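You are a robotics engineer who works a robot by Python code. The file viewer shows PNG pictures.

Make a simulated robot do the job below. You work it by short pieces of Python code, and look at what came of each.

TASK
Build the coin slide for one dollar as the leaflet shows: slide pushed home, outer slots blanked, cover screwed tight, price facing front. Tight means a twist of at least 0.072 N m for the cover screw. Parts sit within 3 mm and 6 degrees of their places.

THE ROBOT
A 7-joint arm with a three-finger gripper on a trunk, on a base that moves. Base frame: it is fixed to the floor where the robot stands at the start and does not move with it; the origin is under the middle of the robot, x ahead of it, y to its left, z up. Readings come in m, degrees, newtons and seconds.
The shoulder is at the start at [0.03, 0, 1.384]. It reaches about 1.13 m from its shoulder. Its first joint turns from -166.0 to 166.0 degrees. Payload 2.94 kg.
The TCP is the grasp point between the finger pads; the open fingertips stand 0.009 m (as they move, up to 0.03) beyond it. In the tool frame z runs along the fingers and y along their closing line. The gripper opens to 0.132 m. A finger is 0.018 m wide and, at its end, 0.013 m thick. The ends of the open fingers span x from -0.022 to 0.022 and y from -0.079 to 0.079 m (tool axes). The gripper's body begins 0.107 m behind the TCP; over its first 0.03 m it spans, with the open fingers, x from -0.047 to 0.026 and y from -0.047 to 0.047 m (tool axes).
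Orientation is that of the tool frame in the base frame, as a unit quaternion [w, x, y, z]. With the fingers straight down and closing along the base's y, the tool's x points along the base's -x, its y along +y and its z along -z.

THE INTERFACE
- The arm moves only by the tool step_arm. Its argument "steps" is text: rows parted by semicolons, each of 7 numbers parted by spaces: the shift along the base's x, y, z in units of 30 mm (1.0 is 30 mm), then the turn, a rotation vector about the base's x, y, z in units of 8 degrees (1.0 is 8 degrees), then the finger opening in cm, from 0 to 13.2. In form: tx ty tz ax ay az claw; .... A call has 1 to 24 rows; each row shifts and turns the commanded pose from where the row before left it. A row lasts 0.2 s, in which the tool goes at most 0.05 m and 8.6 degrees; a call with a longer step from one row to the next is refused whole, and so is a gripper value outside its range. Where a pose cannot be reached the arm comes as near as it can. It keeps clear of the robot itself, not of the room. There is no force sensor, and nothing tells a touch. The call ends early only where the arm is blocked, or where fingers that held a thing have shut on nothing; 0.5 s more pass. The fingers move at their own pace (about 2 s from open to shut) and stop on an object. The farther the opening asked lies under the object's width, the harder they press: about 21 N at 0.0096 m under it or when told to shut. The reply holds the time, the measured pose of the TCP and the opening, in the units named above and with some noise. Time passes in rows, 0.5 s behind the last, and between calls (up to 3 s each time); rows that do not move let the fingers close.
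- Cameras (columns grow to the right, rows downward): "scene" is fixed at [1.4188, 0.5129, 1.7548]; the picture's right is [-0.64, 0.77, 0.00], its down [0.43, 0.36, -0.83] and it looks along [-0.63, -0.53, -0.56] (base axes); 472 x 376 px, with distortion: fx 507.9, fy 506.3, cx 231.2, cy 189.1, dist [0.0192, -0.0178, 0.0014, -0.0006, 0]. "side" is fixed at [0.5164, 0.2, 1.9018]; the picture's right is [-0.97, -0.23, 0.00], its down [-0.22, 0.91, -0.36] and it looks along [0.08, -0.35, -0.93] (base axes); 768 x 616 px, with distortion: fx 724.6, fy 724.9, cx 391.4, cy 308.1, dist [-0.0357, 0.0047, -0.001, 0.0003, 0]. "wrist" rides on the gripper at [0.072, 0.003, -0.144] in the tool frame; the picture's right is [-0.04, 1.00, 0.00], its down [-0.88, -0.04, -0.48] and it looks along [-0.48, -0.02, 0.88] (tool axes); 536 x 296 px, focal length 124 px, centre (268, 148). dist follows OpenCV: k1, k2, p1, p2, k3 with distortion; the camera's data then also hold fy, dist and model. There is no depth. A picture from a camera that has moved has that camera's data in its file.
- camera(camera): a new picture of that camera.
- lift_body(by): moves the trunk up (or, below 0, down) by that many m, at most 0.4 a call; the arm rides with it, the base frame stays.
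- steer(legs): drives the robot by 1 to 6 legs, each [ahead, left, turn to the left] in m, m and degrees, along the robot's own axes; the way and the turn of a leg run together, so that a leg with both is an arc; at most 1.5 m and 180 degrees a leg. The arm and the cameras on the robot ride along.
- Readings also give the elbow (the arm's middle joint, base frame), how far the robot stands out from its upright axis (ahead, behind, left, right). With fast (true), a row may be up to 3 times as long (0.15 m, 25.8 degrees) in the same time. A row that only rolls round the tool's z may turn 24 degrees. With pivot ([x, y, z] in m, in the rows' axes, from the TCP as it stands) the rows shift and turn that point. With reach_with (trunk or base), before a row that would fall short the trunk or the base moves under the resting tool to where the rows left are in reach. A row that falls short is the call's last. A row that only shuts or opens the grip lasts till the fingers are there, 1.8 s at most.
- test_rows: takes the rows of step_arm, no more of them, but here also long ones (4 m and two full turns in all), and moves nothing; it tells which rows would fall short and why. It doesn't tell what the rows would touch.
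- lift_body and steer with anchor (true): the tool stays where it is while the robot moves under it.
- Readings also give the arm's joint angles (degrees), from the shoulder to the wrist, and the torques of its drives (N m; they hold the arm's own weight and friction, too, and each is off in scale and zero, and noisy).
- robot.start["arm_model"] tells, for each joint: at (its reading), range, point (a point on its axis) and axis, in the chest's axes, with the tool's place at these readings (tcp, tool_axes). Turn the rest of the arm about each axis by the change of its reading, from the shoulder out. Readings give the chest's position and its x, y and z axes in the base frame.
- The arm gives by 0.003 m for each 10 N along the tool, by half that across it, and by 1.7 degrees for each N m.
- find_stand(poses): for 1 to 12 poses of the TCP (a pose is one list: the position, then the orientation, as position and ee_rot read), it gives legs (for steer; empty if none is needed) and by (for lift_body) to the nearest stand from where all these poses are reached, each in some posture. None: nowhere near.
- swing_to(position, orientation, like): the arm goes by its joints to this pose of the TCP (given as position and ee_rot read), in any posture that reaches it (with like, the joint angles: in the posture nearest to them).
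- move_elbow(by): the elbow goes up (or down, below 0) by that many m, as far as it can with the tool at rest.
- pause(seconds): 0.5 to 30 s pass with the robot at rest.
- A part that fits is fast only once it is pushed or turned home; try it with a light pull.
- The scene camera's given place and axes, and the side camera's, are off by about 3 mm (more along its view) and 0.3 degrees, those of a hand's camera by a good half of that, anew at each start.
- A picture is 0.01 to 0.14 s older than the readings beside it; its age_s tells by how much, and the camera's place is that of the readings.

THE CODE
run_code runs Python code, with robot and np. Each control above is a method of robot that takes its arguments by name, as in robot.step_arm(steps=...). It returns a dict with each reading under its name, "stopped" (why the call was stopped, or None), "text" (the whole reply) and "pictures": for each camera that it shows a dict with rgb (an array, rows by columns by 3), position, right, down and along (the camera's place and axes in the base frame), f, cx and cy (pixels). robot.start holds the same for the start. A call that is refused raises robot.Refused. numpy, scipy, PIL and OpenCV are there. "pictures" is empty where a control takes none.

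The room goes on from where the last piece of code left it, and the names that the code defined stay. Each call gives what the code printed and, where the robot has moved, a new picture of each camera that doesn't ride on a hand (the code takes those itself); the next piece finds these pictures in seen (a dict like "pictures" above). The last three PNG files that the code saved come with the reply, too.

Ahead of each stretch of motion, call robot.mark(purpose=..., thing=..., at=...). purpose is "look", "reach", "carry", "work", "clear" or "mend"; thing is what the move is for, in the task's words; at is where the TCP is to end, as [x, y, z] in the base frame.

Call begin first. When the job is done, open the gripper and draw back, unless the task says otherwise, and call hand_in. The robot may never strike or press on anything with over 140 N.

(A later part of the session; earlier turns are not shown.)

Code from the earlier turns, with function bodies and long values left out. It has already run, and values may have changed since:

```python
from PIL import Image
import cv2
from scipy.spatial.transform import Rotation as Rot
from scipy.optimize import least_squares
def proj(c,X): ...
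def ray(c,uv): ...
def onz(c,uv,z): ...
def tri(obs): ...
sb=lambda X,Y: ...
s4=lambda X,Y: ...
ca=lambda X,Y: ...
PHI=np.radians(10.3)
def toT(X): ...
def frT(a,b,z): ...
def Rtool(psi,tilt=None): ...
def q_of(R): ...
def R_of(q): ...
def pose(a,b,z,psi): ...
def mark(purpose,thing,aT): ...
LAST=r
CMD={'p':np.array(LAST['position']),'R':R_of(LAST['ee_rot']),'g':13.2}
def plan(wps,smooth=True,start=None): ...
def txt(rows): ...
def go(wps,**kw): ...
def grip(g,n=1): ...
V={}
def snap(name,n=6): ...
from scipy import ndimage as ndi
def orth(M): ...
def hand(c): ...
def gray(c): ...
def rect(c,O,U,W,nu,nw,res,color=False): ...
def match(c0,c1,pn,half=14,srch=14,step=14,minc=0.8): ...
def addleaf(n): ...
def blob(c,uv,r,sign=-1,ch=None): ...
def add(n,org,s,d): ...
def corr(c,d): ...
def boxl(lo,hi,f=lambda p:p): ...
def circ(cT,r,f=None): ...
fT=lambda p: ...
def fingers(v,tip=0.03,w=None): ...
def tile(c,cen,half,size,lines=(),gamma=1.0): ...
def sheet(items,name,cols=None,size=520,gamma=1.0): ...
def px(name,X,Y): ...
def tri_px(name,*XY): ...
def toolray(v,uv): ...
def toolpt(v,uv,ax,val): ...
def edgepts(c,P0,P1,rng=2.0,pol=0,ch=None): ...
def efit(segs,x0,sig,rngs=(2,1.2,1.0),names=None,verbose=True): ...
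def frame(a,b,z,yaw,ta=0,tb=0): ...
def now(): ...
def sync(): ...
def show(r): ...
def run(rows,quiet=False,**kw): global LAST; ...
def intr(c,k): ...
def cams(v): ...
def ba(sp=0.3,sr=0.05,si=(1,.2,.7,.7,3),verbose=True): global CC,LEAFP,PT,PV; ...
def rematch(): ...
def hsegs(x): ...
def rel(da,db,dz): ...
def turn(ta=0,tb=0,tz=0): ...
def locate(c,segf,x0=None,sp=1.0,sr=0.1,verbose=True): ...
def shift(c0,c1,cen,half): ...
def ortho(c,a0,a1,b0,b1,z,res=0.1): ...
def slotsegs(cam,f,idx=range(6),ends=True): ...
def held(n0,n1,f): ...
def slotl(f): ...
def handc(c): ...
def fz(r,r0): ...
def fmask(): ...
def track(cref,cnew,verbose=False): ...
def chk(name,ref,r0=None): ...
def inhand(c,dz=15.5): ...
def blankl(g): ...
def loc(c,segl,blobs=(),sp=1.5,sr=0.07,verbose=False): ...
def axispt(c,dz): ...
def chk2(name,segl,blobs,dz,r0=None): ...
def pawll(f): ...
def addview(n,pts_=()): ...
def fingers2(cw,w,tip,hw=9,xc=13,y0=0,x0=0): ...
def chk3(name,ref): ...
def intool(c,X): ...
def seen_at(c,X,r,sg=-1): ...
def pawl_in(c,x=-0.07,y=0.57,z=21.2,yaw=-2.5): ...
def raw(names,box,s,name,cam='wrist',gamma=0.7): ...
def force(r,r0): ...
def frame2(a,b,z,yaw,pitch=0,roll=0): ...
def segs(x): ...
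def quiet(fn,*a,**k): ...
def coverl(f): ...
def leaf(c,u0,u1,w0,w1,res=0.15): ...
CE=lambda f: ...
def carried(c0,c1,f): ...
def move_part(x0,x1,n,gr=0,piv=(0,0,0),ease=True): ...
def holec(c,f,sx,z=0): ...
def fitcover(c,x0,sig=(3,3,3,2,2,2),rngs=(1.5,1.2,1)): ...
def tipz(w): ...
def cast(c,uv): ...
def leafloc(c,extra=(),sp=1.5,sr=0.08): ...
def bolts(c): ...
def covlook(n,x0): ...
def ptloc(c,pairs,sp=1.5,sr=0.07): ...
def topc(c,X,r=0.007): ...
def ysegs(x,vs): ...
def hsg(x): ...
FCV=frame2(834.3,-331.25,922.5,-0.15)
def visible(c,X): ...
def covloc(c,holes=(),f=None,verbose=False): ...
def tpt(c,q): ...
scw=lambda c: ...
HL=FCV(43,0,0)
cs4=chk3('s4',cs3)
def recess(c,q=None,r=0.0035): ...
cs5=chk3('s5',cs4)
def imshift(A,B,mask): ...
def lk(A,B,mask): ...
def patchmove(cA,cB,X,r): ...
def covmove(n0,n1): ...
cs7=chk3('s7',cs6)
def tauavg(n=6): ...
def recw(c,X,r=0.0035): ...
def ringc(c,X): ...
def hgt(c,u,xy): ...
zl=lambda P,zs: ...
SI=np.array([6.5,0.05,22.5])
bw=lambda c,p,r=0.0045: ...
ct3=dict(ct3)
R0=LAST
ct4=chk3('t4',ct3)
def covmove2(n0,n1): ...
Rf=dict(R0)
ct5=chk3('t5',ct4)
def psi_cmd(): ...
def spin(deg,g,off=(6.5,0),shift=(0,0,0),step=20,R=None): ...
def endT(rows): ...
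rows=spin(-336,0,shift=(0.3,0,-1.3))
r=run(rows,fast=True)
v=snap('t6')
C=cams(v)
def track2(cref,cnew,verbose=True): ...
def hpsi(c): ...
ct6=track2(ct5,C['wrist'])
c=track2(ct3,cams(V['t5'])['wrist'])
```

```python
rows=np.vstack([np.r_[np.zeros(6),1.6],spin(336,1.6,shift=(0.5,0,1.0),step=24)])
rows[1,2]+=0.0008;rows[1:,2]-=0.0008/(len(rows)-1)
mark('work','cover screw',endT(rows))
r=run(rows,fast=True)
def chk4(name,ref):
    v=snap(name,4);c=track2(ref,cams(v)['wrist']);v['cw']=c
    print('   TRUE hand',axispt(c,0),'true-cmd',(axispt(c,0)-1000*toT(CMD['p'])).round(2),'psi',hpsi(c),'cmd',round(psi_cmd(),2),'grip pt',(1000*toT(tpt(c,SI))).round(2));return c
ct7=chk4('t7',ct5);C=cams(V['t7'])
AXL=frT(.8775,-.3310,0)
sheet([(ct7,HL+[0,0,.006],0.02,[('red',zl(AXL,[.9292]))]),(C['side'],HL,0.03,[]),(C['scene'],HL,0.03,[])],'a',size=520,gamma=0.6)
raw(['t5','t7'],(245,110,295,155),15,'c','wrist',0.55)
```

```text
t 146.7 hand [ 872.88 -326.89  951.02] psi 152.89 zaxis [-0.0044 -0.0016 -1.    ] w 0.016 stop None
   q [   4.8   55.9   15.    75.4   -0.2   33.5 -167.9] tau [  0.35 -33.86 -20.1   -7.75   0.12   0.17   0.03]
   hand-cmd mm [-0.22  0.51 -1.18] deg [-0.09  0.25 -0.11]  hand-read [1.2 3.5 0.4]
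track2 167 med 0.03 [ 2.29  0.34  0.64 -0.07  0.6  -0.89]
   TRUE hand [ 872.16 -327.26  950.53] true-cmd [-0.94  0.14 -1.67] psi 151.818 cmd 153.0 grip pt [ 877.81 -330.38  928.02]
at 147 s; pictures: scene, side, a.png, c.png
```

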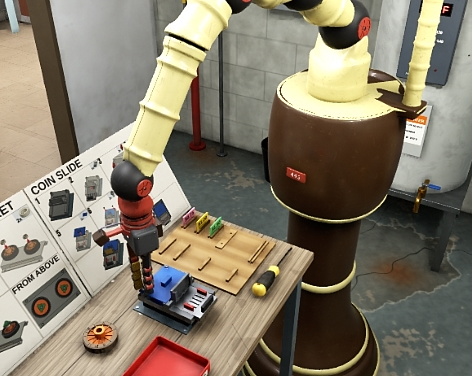

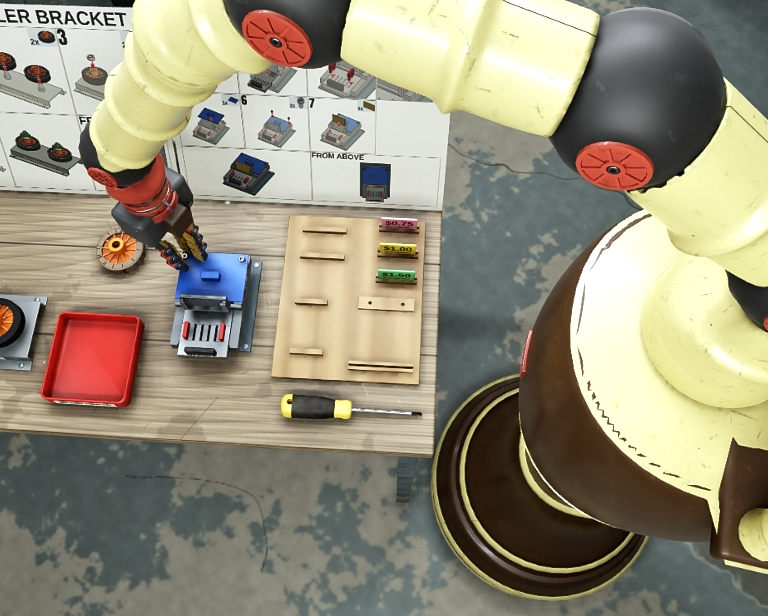

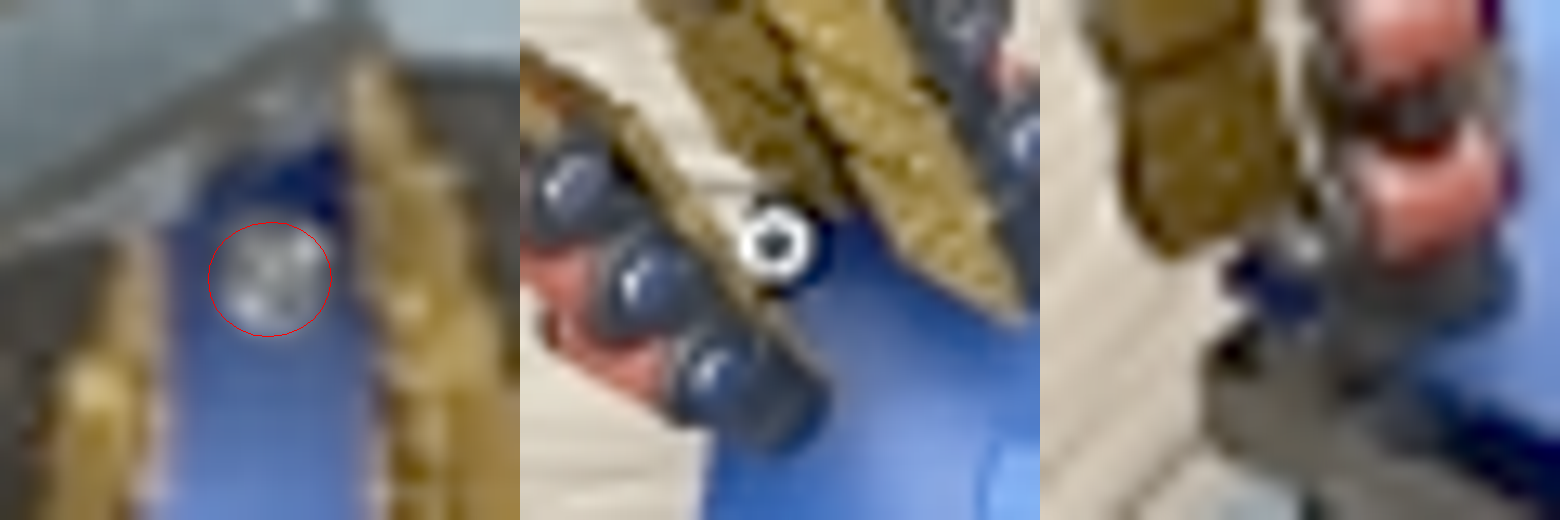

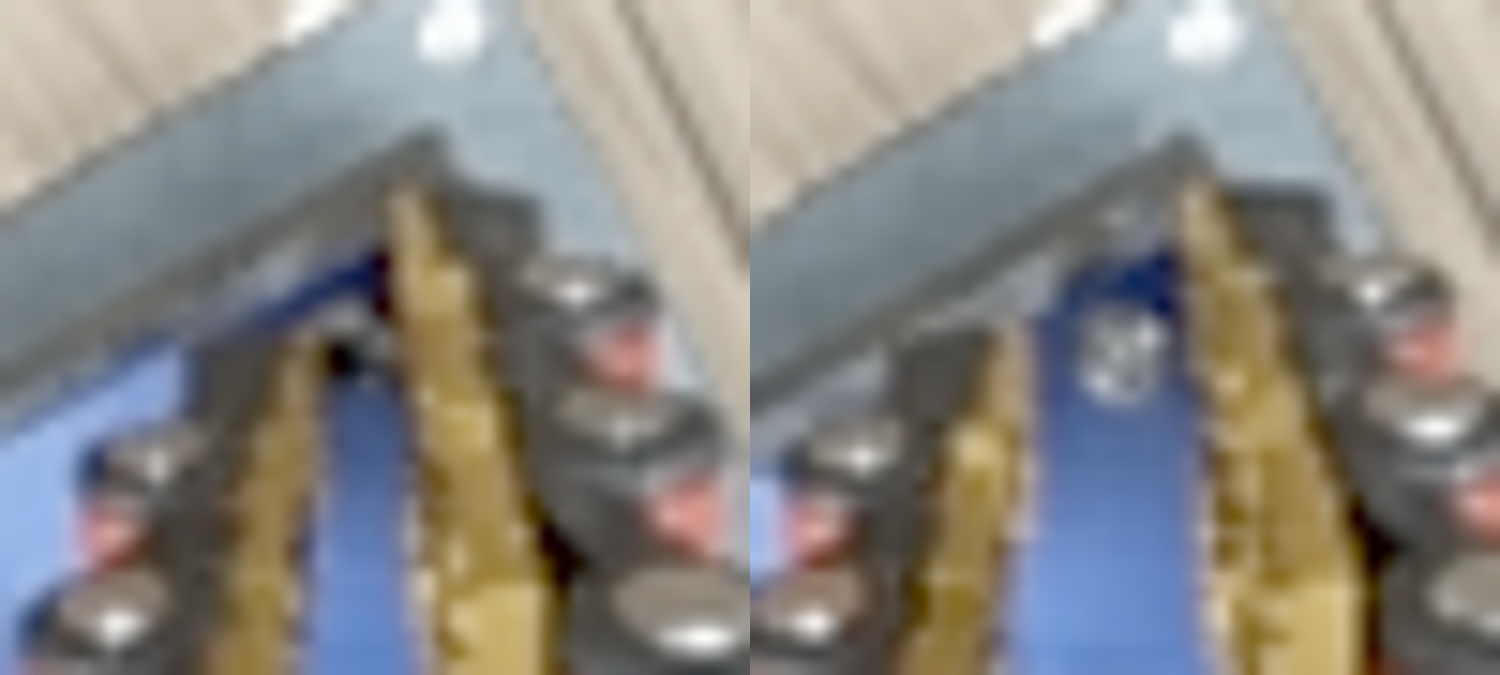

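```python
BLs=frT(.8772308,-.3309822,.9194);BRs=frT(.7915501,-.3310934,.9194)
def ringc(c,X,R=0.0031):
    g=c['rgb'][...,0].astype(float);sp=ndi.spline_filter(g);u=proj(c,X)[0]
    t=np.linspace(0,2*np.pi,40,endpoint=False);rg=lambda r:proj(c,[X+r*np.array([np.cos(a),np.sin(a),0]) for a in t])-u
    r1=rg(R);f=lambda d:-ndi.map_coordinates(sp,[u[1]+d[1]+r1[:,1]-.5,u[0]+d[0]+r1[:,0]-.5],order=3,prefilter=False).mean()
    b=min(((f((dx,dy)),dx,dy) for dx in np.arange(-2,2,.25) for dy in np.arange(-2,2,.25)))
    from scipy.optimize import minimize
    return u+minimize(f,b[1:],method='Powell').x
def headz(name,B):
    c=cams(V[name])['side'];u=ringc(c,B+[0,0,.009]);return hgt(c,u,B[:2])
print(headz('t7',BLs),[headz(n,BRs) for n in('t0','t3','t7')])
u=ringc(C['side'],BLs+[0,0,.009]);uw=blob(ct7,proj(ct7,BLs+[0,0,.01])[0],3.8,1,0)
X,e=tri([(C['side'],u),(ct7,uw)]);print(1000*toT(X),e,intool(ct7,X))
```

```text
(np.float64(929.5), array([-0.07, -0.06])) [(np.float64(930.33), array([0.27, 0.16])), (np.float64(930.24), array([0.3 , 0.17])), (np.float64(930.15), array([0.31, 0.17]))]
[ 877.3701 -331.4071  928.7743] [array([ 0., -0.]), array([-0., -0.])] [ 6.59  1.16 21.75]
at 147 s; pictures: none, as the robot has not moved
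```

```python
Rfree=LAST
def stroke(pre=(0,0,0),deg=-336,dz=-0.75,step=20):
    rows=[np.r_[frT(*pre)/1000,0,0,0,CMD['g']]] if any(pre) else []
    rows=np.vstack(rows+[np.r_[np.zeros(6),0],spin(deg,0,shift=(0,0,dz),step=step)])
    mark('work','cover screw',endT(rows));return run(rows,fast=True)
def unwind(deg=336,shift=(0,0,0.75)):
    rows=np.vstack([np.r_[np.zeros(6),1.6],spin(deg,1.6,shift=(shift[0],shift[1],0),step=24)]);rows[1,2]+=shift[2]/1000
    mark('work','cover screw',endT(rows));return run(rows,fast=True)
r=stroke((-0.1,-0.6,0.2))
ct8=chk4('t8',ct6);print('fz',fz(r,Rfree))
raw(['t6','t8'],(245,110,295,155),15,'c','wrist',0.55)
```

```text
t 151.4 hand [ 871.02 -331.35  950.48] psi -183.26 zaxis [-0.008   0.0006 -1.    ] w 0.0091 stop None
   q [  5.1  54.3  19.   72.3  -0.1  34.5 167.8] tau [  1.07 -34.63 -21.93  -9.17   0.1   -1.04  -0.02]
   hand-cmd mm [-1.28 -0.74 -1.17] deg [ 0.03  0.46 -0.26]  hand-read [-1.7  1.1  0.9]
track2 149 med 0.03 [-1.73 -0.82 -0.14  0.1  -0.4   0.88]
   TRUE hand [ 871.65 -330.73  950.34] true-cmd [-0.65 -0.12 -1.31] psi -182.3 cmd -183.0 grip pt [ 877.93 -330.99  927.78]
fz -2.3312954941536748
at 151 s; pictures: scene, side, c.png
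```

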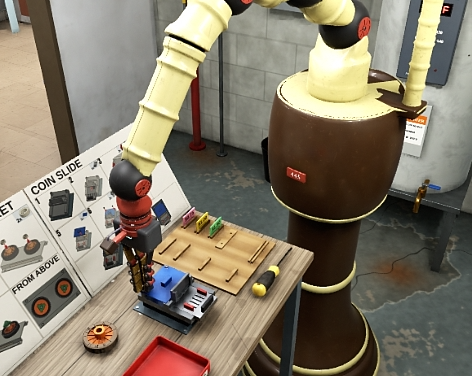

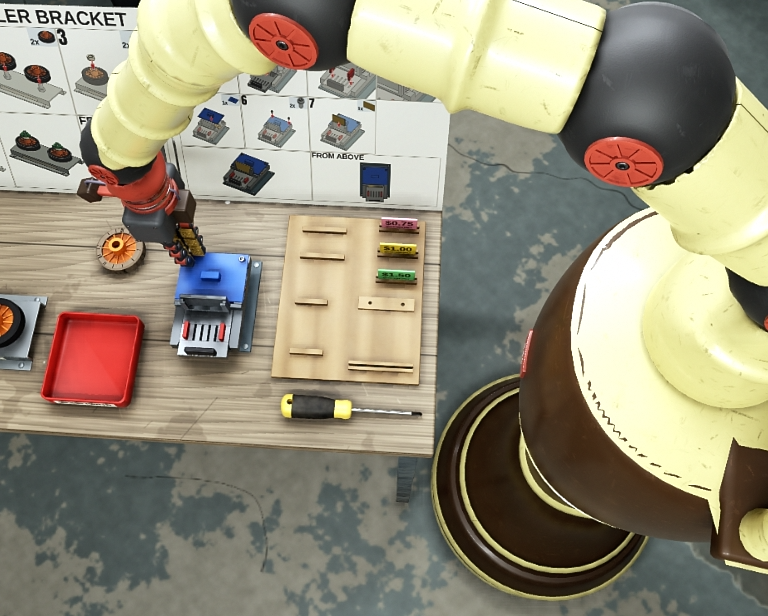

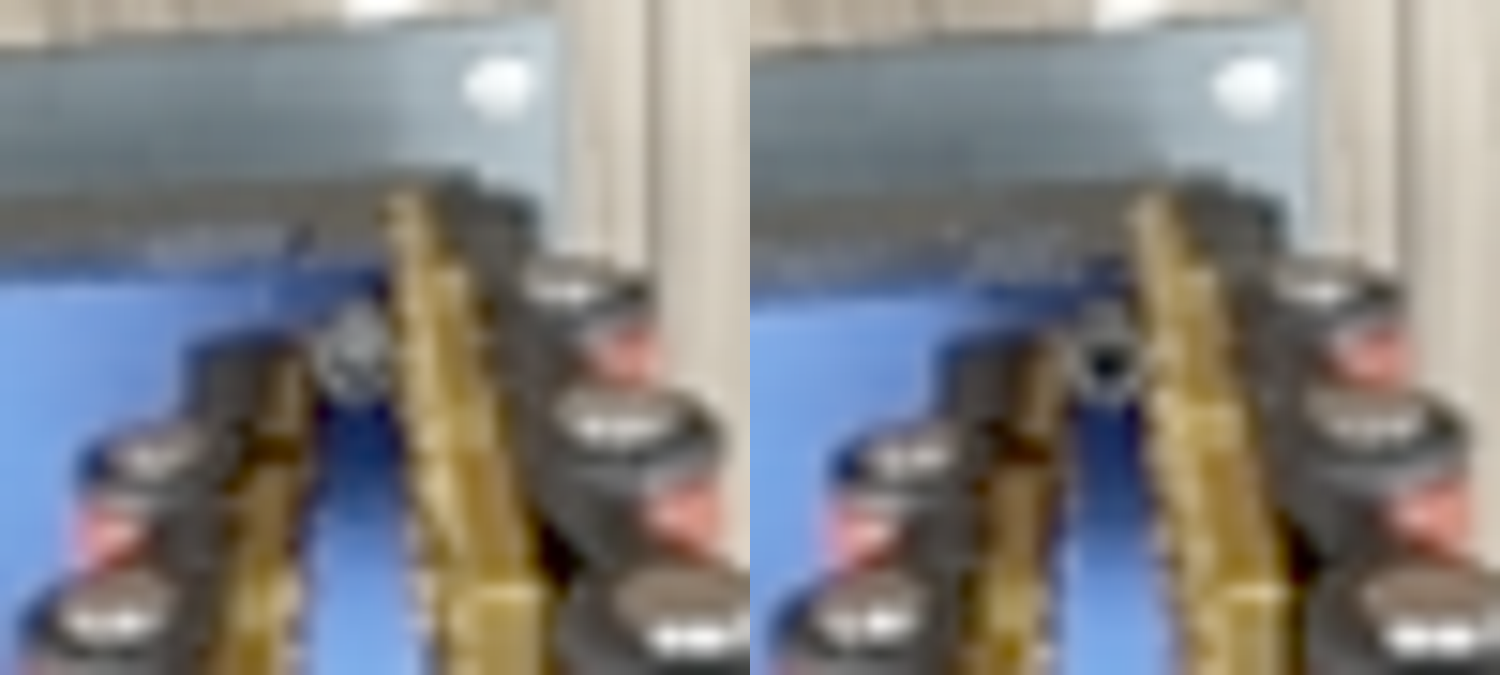

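```python
r=unwind(shift=(0.2,0,0.6))
ct9=chk4('t9',ct7);C=cams(V['t9'])
def headrep(name,B):
    c=V[name]['cw'];S=cams(V[name])['side'];u=ringc(S,B+[0,0,.008]);uw=blob(c,proj(c,B+[0,0,.009])[0],3.8,1,0)
    X,e=tri([(S,u),(c,uw)]);print('head z by side',hgt(S,u,B[:2]),'tri',(1000*toT(X)).round(2),'in tool',intool(c,X))
    sheet([(c,B+[0,0,.009],0.02,[]),(S,B+[0,0,.006],0.02,[]),(cams(V[name])['scene'],B+[0,0,.006],0.03,[])],'a',size=520,gamma=0.6)
headrep('t9',BLs);covmove2('t3','t9')
```

```text
t 155.4 hand [ 873.07 -330.28  950.69] psi 153.14 zaxis [-0.005  -0.0008 -1.    ] w 0.0156 stop None
   q [   4.9   52.7   22.1   70.3   -0.1   34.8 -168.3] tau [  0.49 -33.15 -21.39  -8.17   0.04   0.04  -0.03]
   hand-cmd mm [-0.13 -2.28 -1.56] deg [-0.04  0.28  0.14]  hand-read [ 1.  -0.1  1.7]
track2 177 med 0.04 [-0.13  1.39  0.11 -0.11  0.29 -0.32]
   TRUE hand [ 872.63 -328.99  951.11] true-cmd [-0.57 -0.99 -1.14] psi 152.728 cmd 153.0 grip pt [ 878.33 -332.02  928.6 ]
head z by side (np.float64(928.92), array([0.04, 0.03])) tri [ 877.83 -331.36  927.66] in tool [ 5.76 -0.31 23.44]
side {'Rscrew': [-0.25, -0.79], 'handle': [-0.97, -1.0], 'Rfront': [-0.89, -1.43]}
scene {'Rscrew': [-0.12, -0.69], 'handle': [-1.17, -1.13], 'Rfront': [-0.01, 0.01]}
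at 155 s; pictures: scene, side, a.png
```

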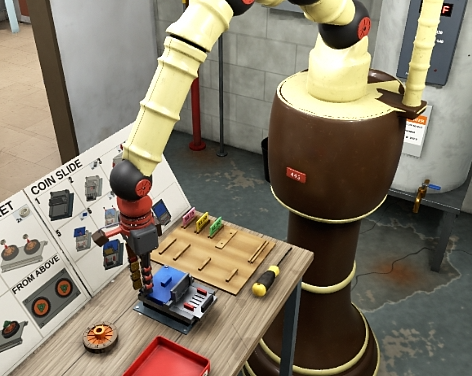

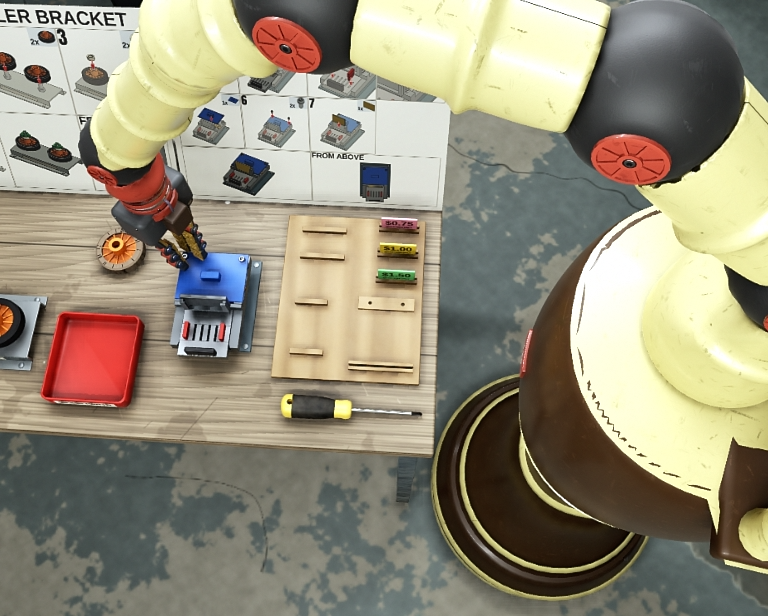

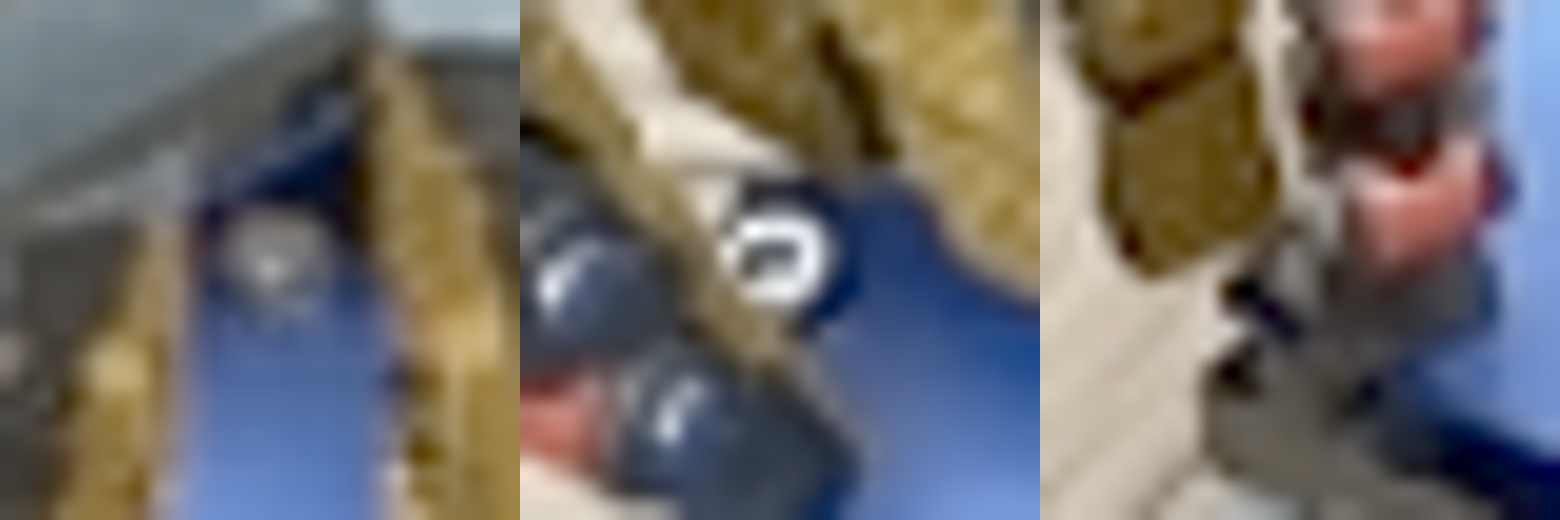

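```python
for n in('t6','t7','t8','t9'):
    print(n);covmove2('t3',n);print(headz(n,BRs))
raw(['t6','t7','t8','t9'],(215,240,265,310),7.5,'a','side',1.0)
```

```text
t6
side {'Rscrew': [0.0, 0.0], 'handle': [-0.12, 0.02], 'Rfront': [-0.01, 0.01]}
scene {'Rscrew': [0.0, 0.05], 'handle': [-0.14, -0.04], 'Rfront': [0.01, -0.01]}
(np.float64(930.24), array([0.3 , 0.17]))
t7
side {'Rscrew': [-0.29, -0.82], 'handle': [-1.07, -0.93], 'Rfront': [-0.89, -1.59]}
scene {'Rscrew': [-0.12, -0.67], 'handle': [-1.19, -1.09], 'Rfront': [-0.01, 0.01]}
(np.float64(930.15), array([0.31, 0.17]))
t8
side {'Rscrew': [-0.26, -0.8], 'handle': [-1.16, -0.96], 'Rfront': [-0.93, -1.35]}
scene {'Rscrew': [-0.13, -0.63], 'handle': [-1.24, -0.85], 'Rfront': [-0.01, 0.01]}
(np.float64(930.14), array([0.32, 0.18]))
t9
side {'Rscrew': [-0.25, -0.79], 'handle': [-0.97, -1.0], 'Rfront': [-0.89, -1.43]}
scene {'Rscrew': [-0.12, -0.69], 'handle': [-1.17, -1.13], 'Rfront': [-0.01, 0.01]}
(np.float64(930.14), array([0.31, 0.18]))
at 155 s; pictures: a.png
```

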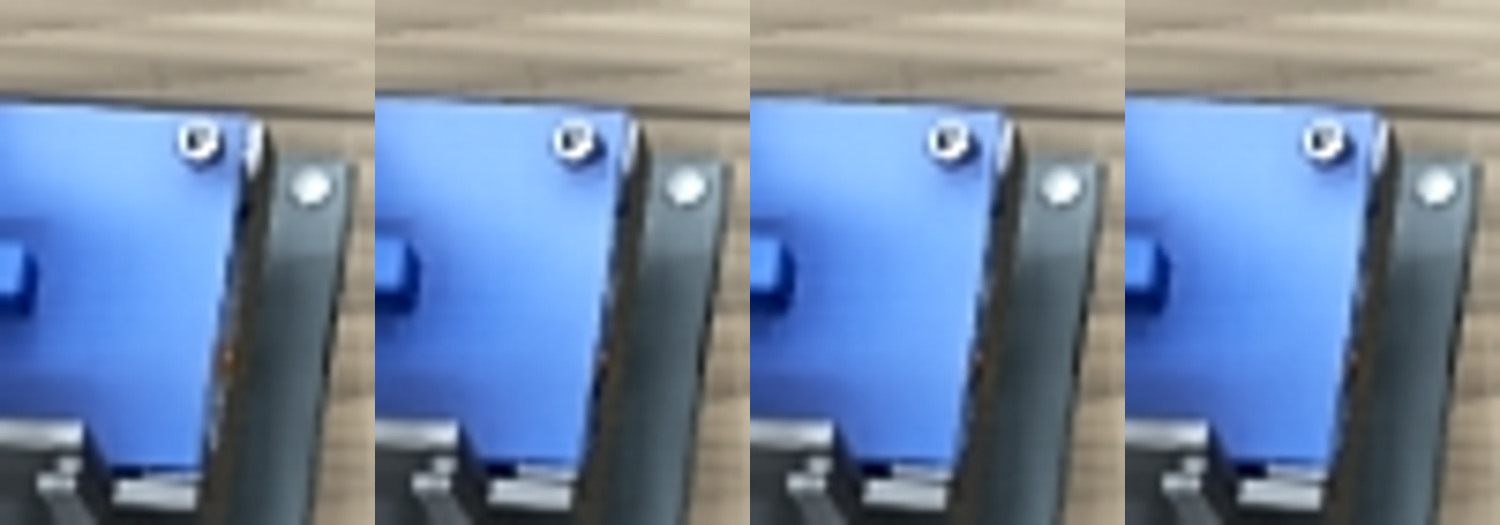

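```python
r=stroke(dz=0)
ct10=chk4('t10',ct6);print('fz',fz(r,Rfree))
raw(['t8','t10'],(245,110,295,155),15,'c','wrist',0.55)
```

```text
t 160.8 hand [ 871.44 -331.03  950.25] psi -183.23 zaxis [-0.0047  0.001  -1.    ] w 0.0089 stop None
   q [  5.1  52.9  21.8  70.5  -0.1  34.7 167.8] tau [  1.9  -34.41 -22.78  -9.61  -0.05  -0.89  -0.06]
   hand-cmd mm [-1.06 -0.41 -2.  ] deg [ 0.05  0.27 -0.23]  hand-read [-0.2  0.6 -0.7]
track2 149 med 0.04 [-0.4  -1.48 -0.56  0.37  0.01  0.07]
   TRUE hand [ 872.15 -330.67  950.5 ] true-cmd [-0.35 -0.06 -1.75] psi -183.163 cmd -183.0 grip pt [ 878.38 -331.03  927.93]
fz -2.846637623073303
at 161 s; pictures: scene, side, c.png
```

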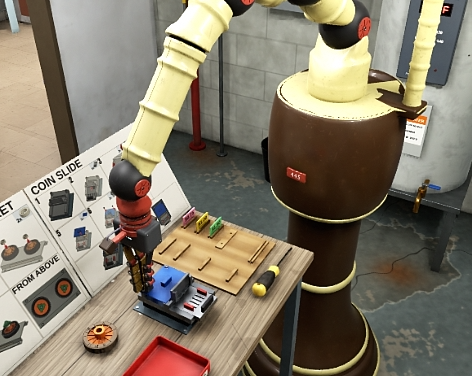

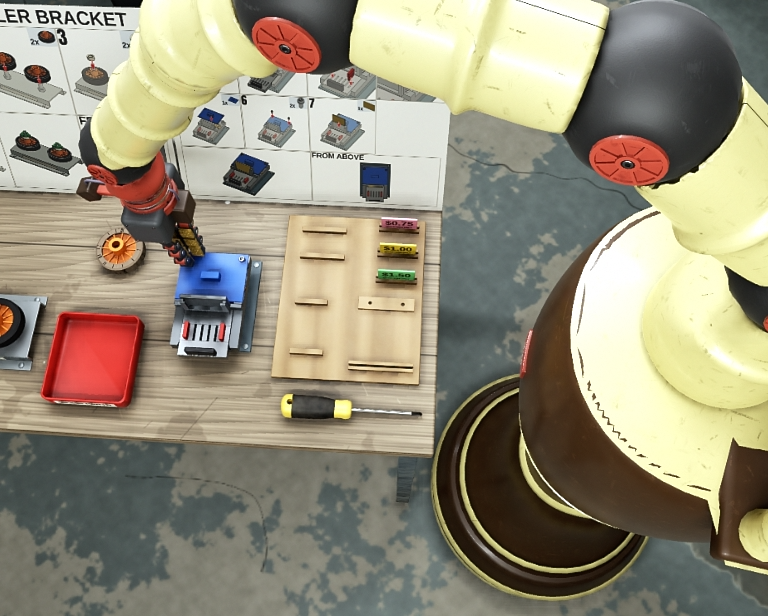

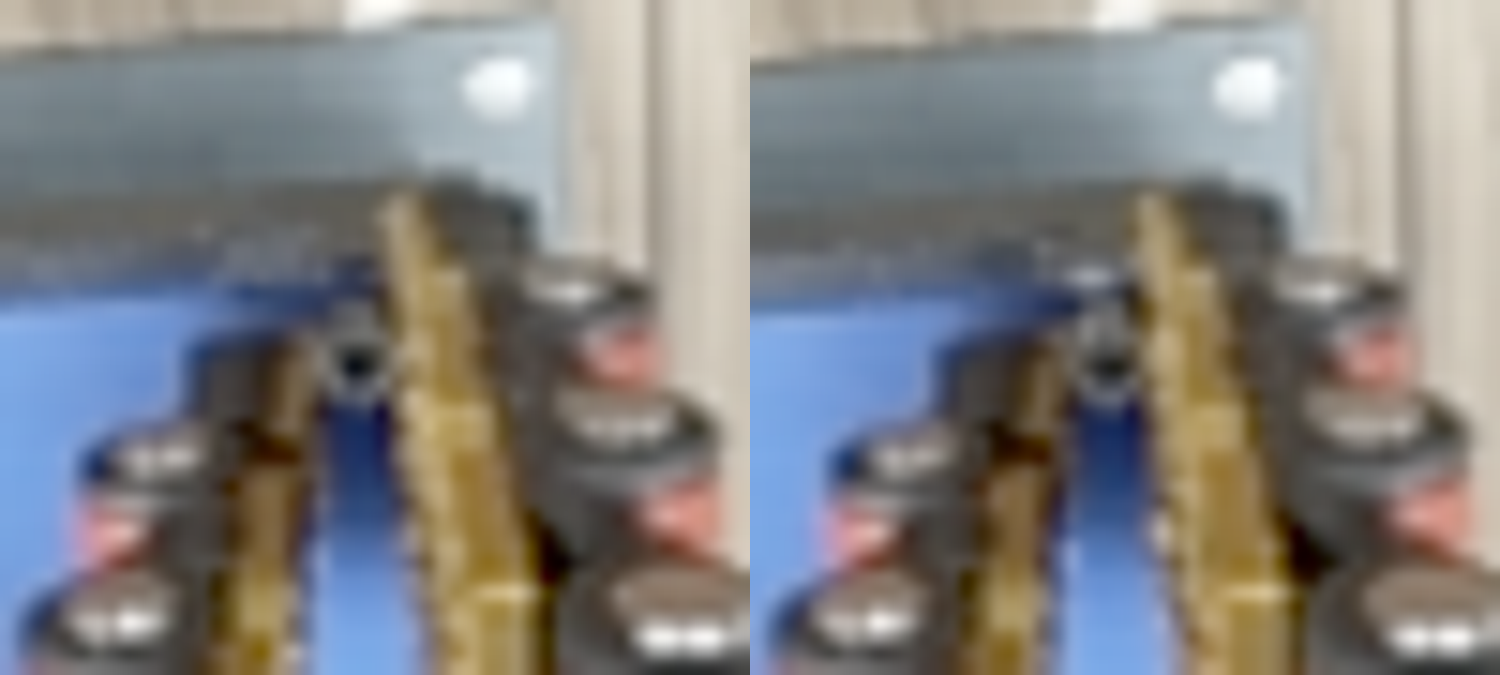

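```python
r=unwind(shift=(0,0.2,0))
ct11=chk4('t11',ct7);headrep('t11',BLs);covmove2('t3','t11')
```

```text
t 165.0 hand [ 871.73 -328.66  951.7 ] psi 153.25 zaxis [-0.0045  0.0004 -1.    ] w 0.0157 stop None
   q [   4.9   51.7   24.2   69.1    0.1   34.9 -168.4] tau [  0.15 -32.57 -21.52  -8.43   0.3    0.01   0.01]
   hand-cmd mm [-1.47 -0.86 -0.55] deg [0.02 0.26 0.25]  hand-read [-0.2 -0.8  3.5]
track2 180 med 0.04 [-0.06 -0.11  1.35 -0.18  0.24 -0.01]
   TRUE hand [ 871.99 -327.97  950.23] true-cmd [-1.21 -0.17 -2.02] psi 153.126 cmd 153.0 grip pt [ 877.76 -330.91  927.72]
head z by side (np.float64(928.22), array([0.07, 0.05])) tri [ 877.31 -333.2   925.64] in tool [ 7.14  2.29 24.58]
side {'Rscrew': [-0.24, -0.8], 'handle': [-0.96, -1.02], 'Rfront': [-0.86, -1.41]}
scene {'Rscrew': [-0.1, -0.65], 'handle': [-1.17, -1.26], 'Rfront': [0.0, 0.01]}
at 165 s; pictures: scene, side, a.png
```

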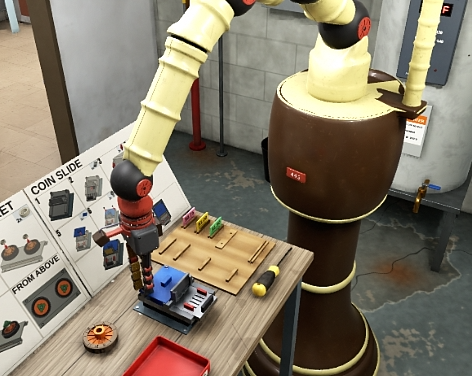

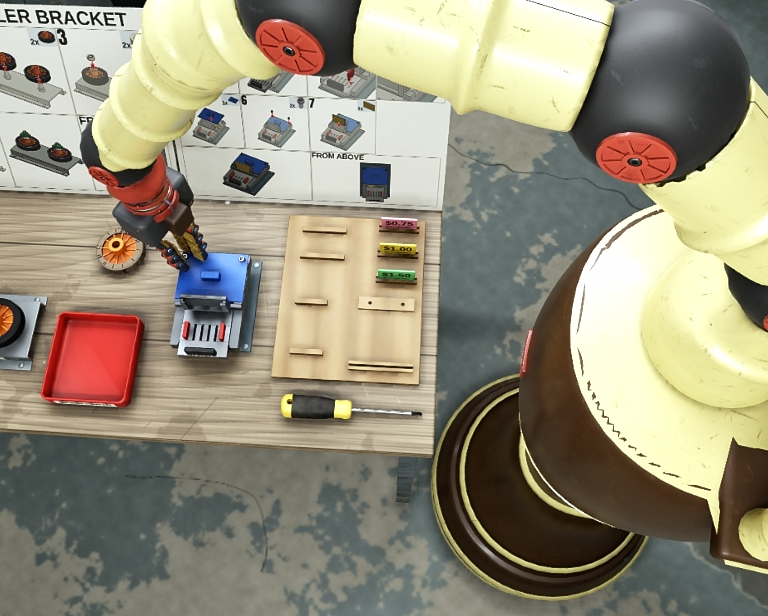

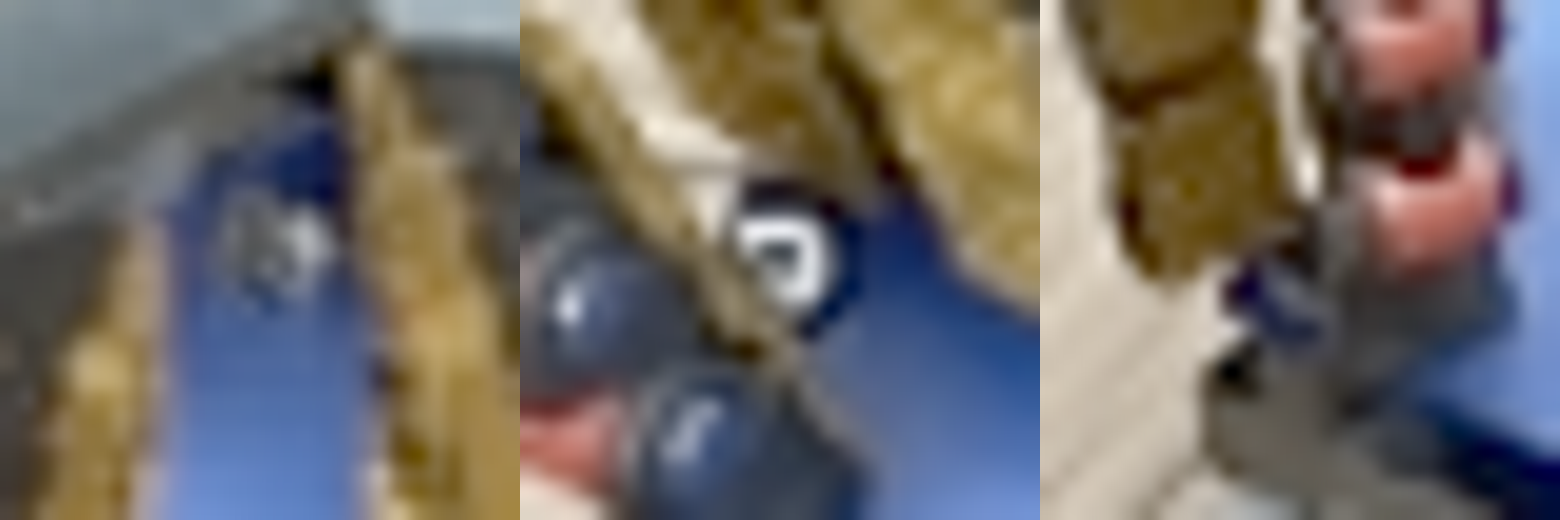

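```python
r=stroke(dz=0)
ct12=chk4('t12',ct6);print('fz',fz(r,Rfree))
raw(['t10','t12'],(245,110,295,155),15,'c','wrist',0.55)
```

```text
t 169.9 hand [ 871.15 -331.2   950.52] psi -182.99 zaxis [-0.0042  0.0028 -1.    ] w 0.0083 stop None
   q [  5.2  51.   25.8  67.8   0.1  35.2 167.4] tau [  1.12 -35.04 -23.32  -9.87   0.11  -0.27  -0.13]
   hand-cmd mm [-1.35 -0.79 -1.73] deg [0.16 0.24 0.01]  hand-read [0.6 0.2 1.5]
track2 146 med 0.04 [-0.38 -0.99  0.06  0.01  0.06  0.1 ]
   TRUE hand [ 872.01 -330.72  950.02] true-cmd [-0.49 -0.31 -2.23] psi -182.929 cmd -183.0 grip pt [ 878.4  -331.    927.49]
fz -3.831600214113788
at 170 s; pictures: scene, side, c.png
```

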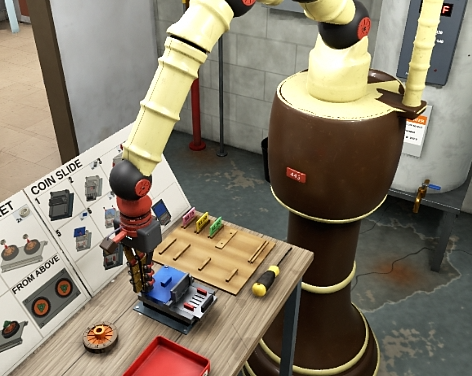

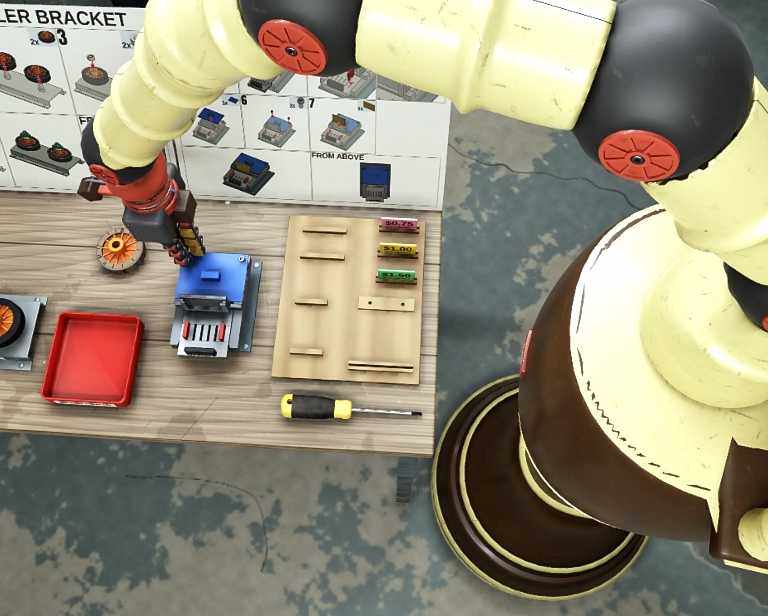

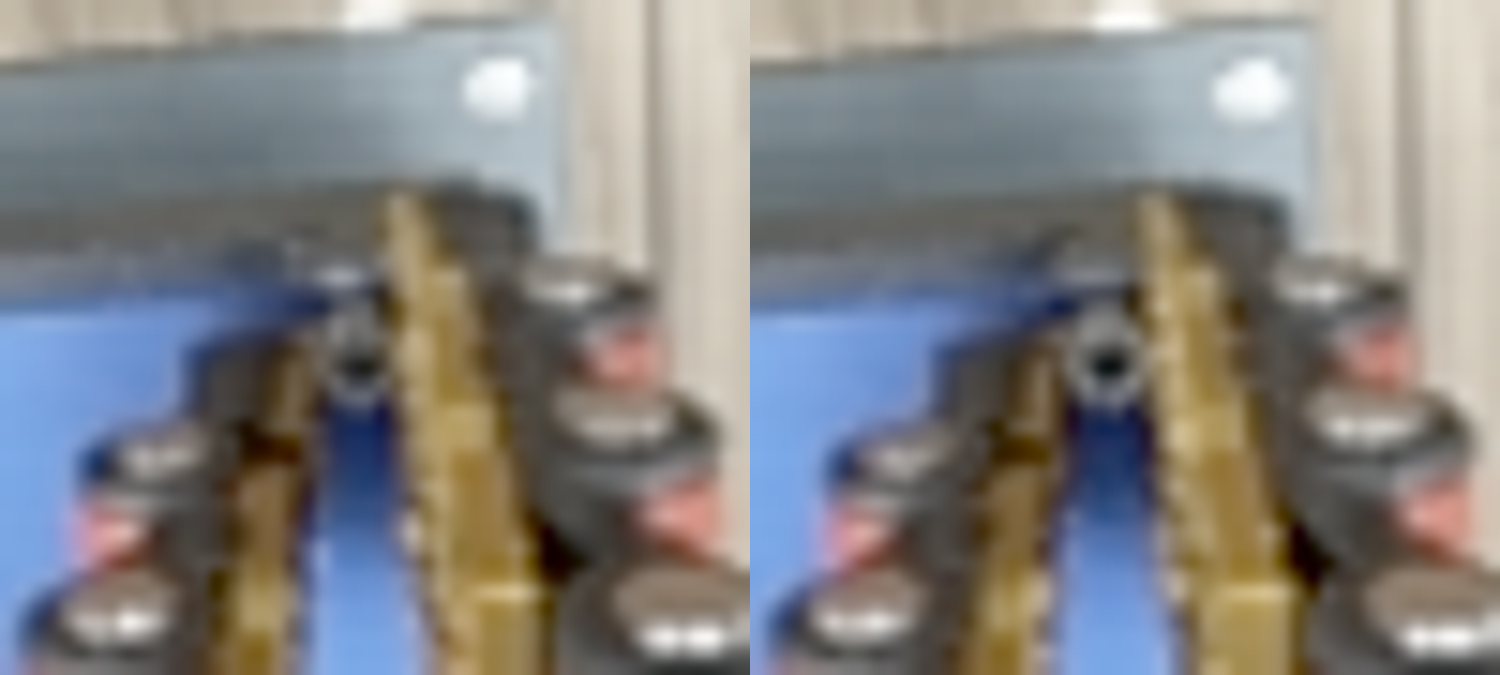

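```python
r=unwind(shift=(0,0,0))
ct13=chk4('t13',ct7);headrep('t13',BLs);covmove2('t3','t13')
```

```text
t 174.2 hand [ 871.81 -327.48  950.38] psi 153.10 zaxis [-0.006  -0.0001 -1.    ] w 0.0158 stop None
   q [   4.8   50.5   27.1   66.7   -0.2   35.6 -168. ] tau [  0.81 -33.67 -20.56  -8.11   0.24   0.09  -0.02]
   hand-cmd mm [-1.39  0.32 -1.87] deg [-0.    0.34  0.1 ]  hand-read [-1.1  1.8 -0.1]
track2 181 med 0.04 [-0.07 -0.45 -0.56 -0.09  0.02 -0.07]
   TRUE hand [ 872.63 -327.82  950.53] true-cmd [-0.57 -0.02 -1.72] psi 153.035 cmd 153.0 grip pt [ 878.29 -330.84  928.01]
head z by side (np.float64(927.45), array([0.12, 0.09])) tri [ 878.1  -332.02  925.09] in tool [ 6.87  1.18 25.42]
side {'Rscrew': [-0.23, -0.79], 'handle': [-0.84, -1.03], 'Rfront': [-0.76, -1.5]}
scene {'Rscrew': [-0.08, -0.67], 'handle': [-1.1, -1.3], 'Rfront': [-0.01, -0.01]}
at 174 s; pictures: scene, side, a.png
```

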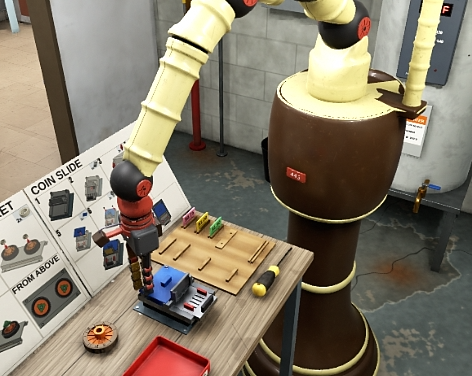

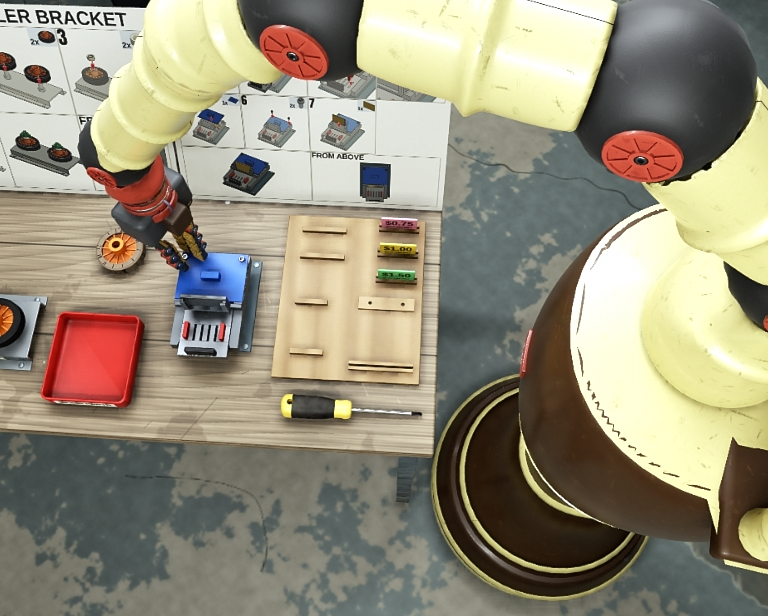

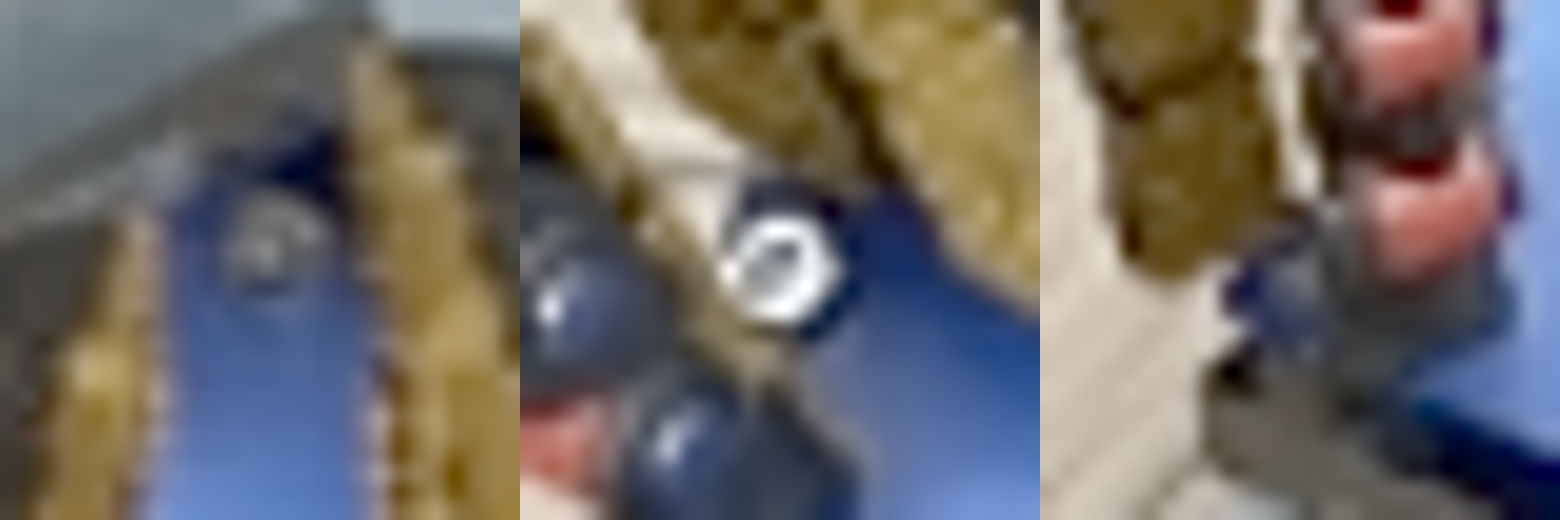

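```python
r=stroke((0,-0.2,-0.6),dz=0)
ct14=chk4('t14',ct6);print('fz',fz(r,Rfree));covmove2('t3','t14')
raw(['t12','t14'],(245,110,295,155),15,'c','wrist',0.55)
```

```text
t 179.2 hand [ 874.51 -330.22  953.03] psi -182.93 zaxis [-0.0024 -0.0072 -1.    ] w 0.0 stop None
   q [  4.9  50.3  27.8  65.8  -0.7  35.8 168.3] tau [  1.51 -30.69 -19.59  -7.34   0.06   0.01   0.  ]
   hand-cmd mm [2.01 0.39 1.38] deg [-0.41  0.14  0.07]  hand-read [0.5 1.4 2.7]
track2 146 med 0.05 [-0.97 -1.42  0.96  0.22 -0.49  1.24]
   TRUE hand [ 874.76 -330.57  951.78] true-cmd [2.26 0.04 0.13] psi -181.612 cmd -183.0 grip pt [ 881.12 -330.89  929.25]
fz 3.162573941187633
side {'Rscrew': [-0.18, -0.73], 'handle': [-0.84, -1.04], 'Rfront': [-0.72, -1.42]}
scene {'Rscrew': [-0.09, -0.67], 'handle': [-1.11, -0.98], 'Rfront': [-0.01, -0.02]}
at 179 s; pictures: scene, side, c.png
```

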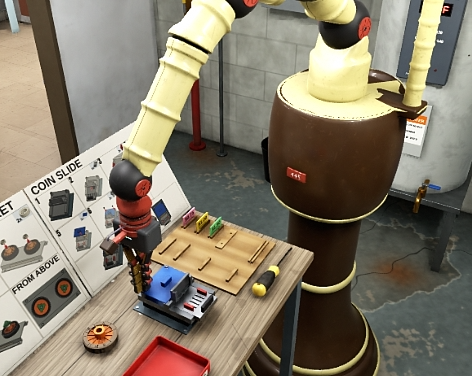

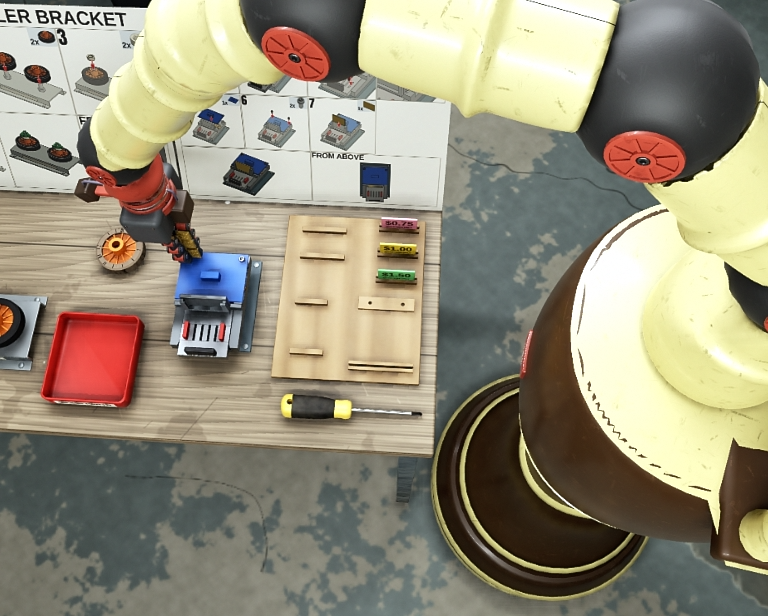

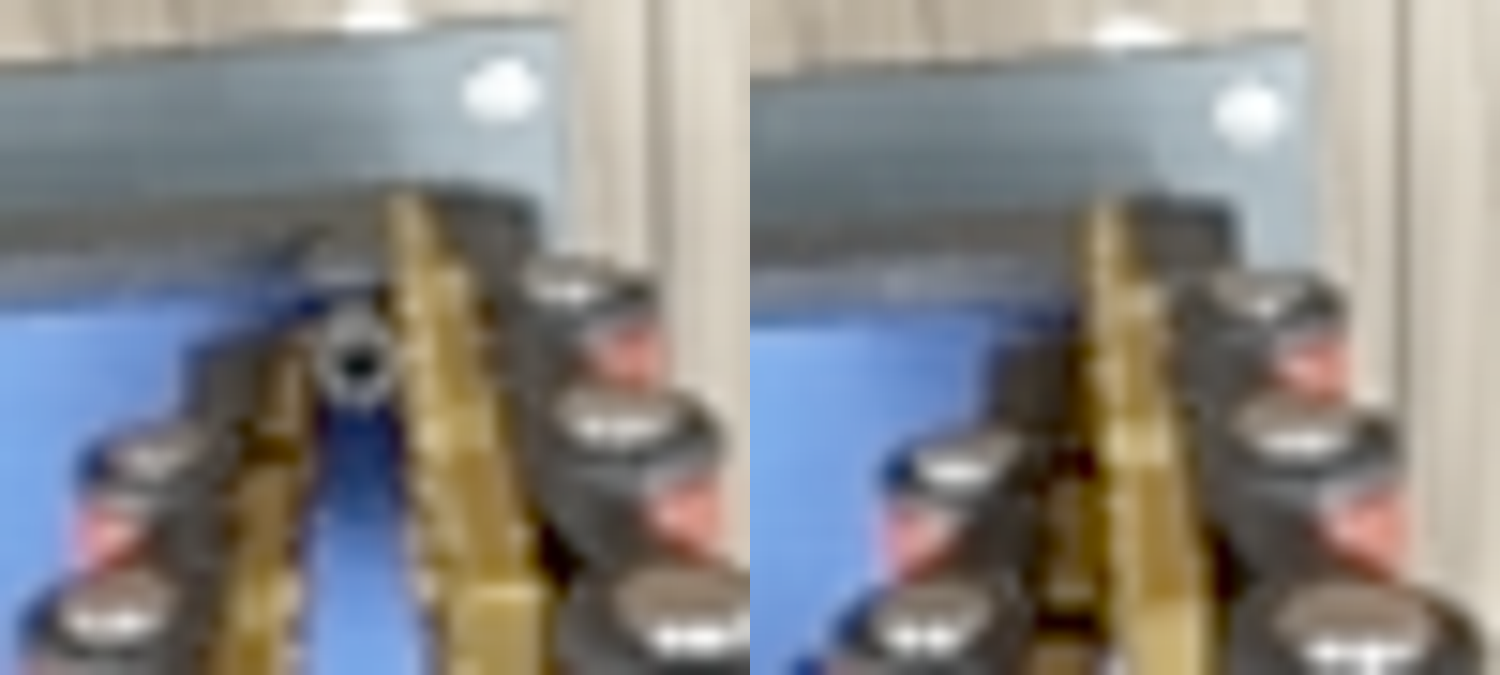

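```python
rows=np.vstack([np.r_[0,0,0.0015,0,0,0,0],np.r_[np.zeros(6),1.6],spin(130,1.6,shift=(0,0.1,-0.9),step=24)])
mark('work','cover screw',endT(rows));r=run(rows,fast=True)
v=snap('t15');C=cams(v)
print(headz('t15',BLs))
ct15=leafloc(C['wrist']);print(axispt(ct15,0),axispt(ct15,0)-1000*toT(CMD['p']))
try:
    c=track2(ct7,ct15);print(axispt(c,0))
except Exception as e: print(e)
sheet([(ct15,BLs+[0,0,.008],0.025,[('red',zl(AXL,[.927])),('lime',coverl(FCV))]),(C['side'],BLs+[0,0,.006],0.025,[]),(C['scene'],BLs+[0,0,.006],0.03,[])],'a',size=520,gamma=0.6)
Image.fromarray(v['wrist']['rgb']).resize((1340,740),Image.BICUBIC).save('b.png')
```

```text
t 181.9 hand [ 883.   -336.12  950.26] psi -52.68 zaxis [-0.003  -0.0014 -1.    ] w 0.0159 stop None
   q [ 5.4 51.5 27.2 64.1 -0.1 37.  37.1] tau [  0.   -33.89 -21.73  -7.6    0.24   0.01   0.12]
   hand-cmd mm [ 0.09 -0.08 -1.99] deg [-0.08  0.17  0.32]  hand-read [1.1 2.  0.1]
(np.float64(927.26), array([0.06, 0.04]))
[ 881.66 -336.84  951.05] [-1.2433 -0.7979 -1.2   ]
track2 55 med 0.13 [ 0.28 -0.52  0.08  0.01  0.02 -0.04]
[ 881.62 -336.37  950.74]
at 182 s; pictures: scene, side, a.png, b.png
```

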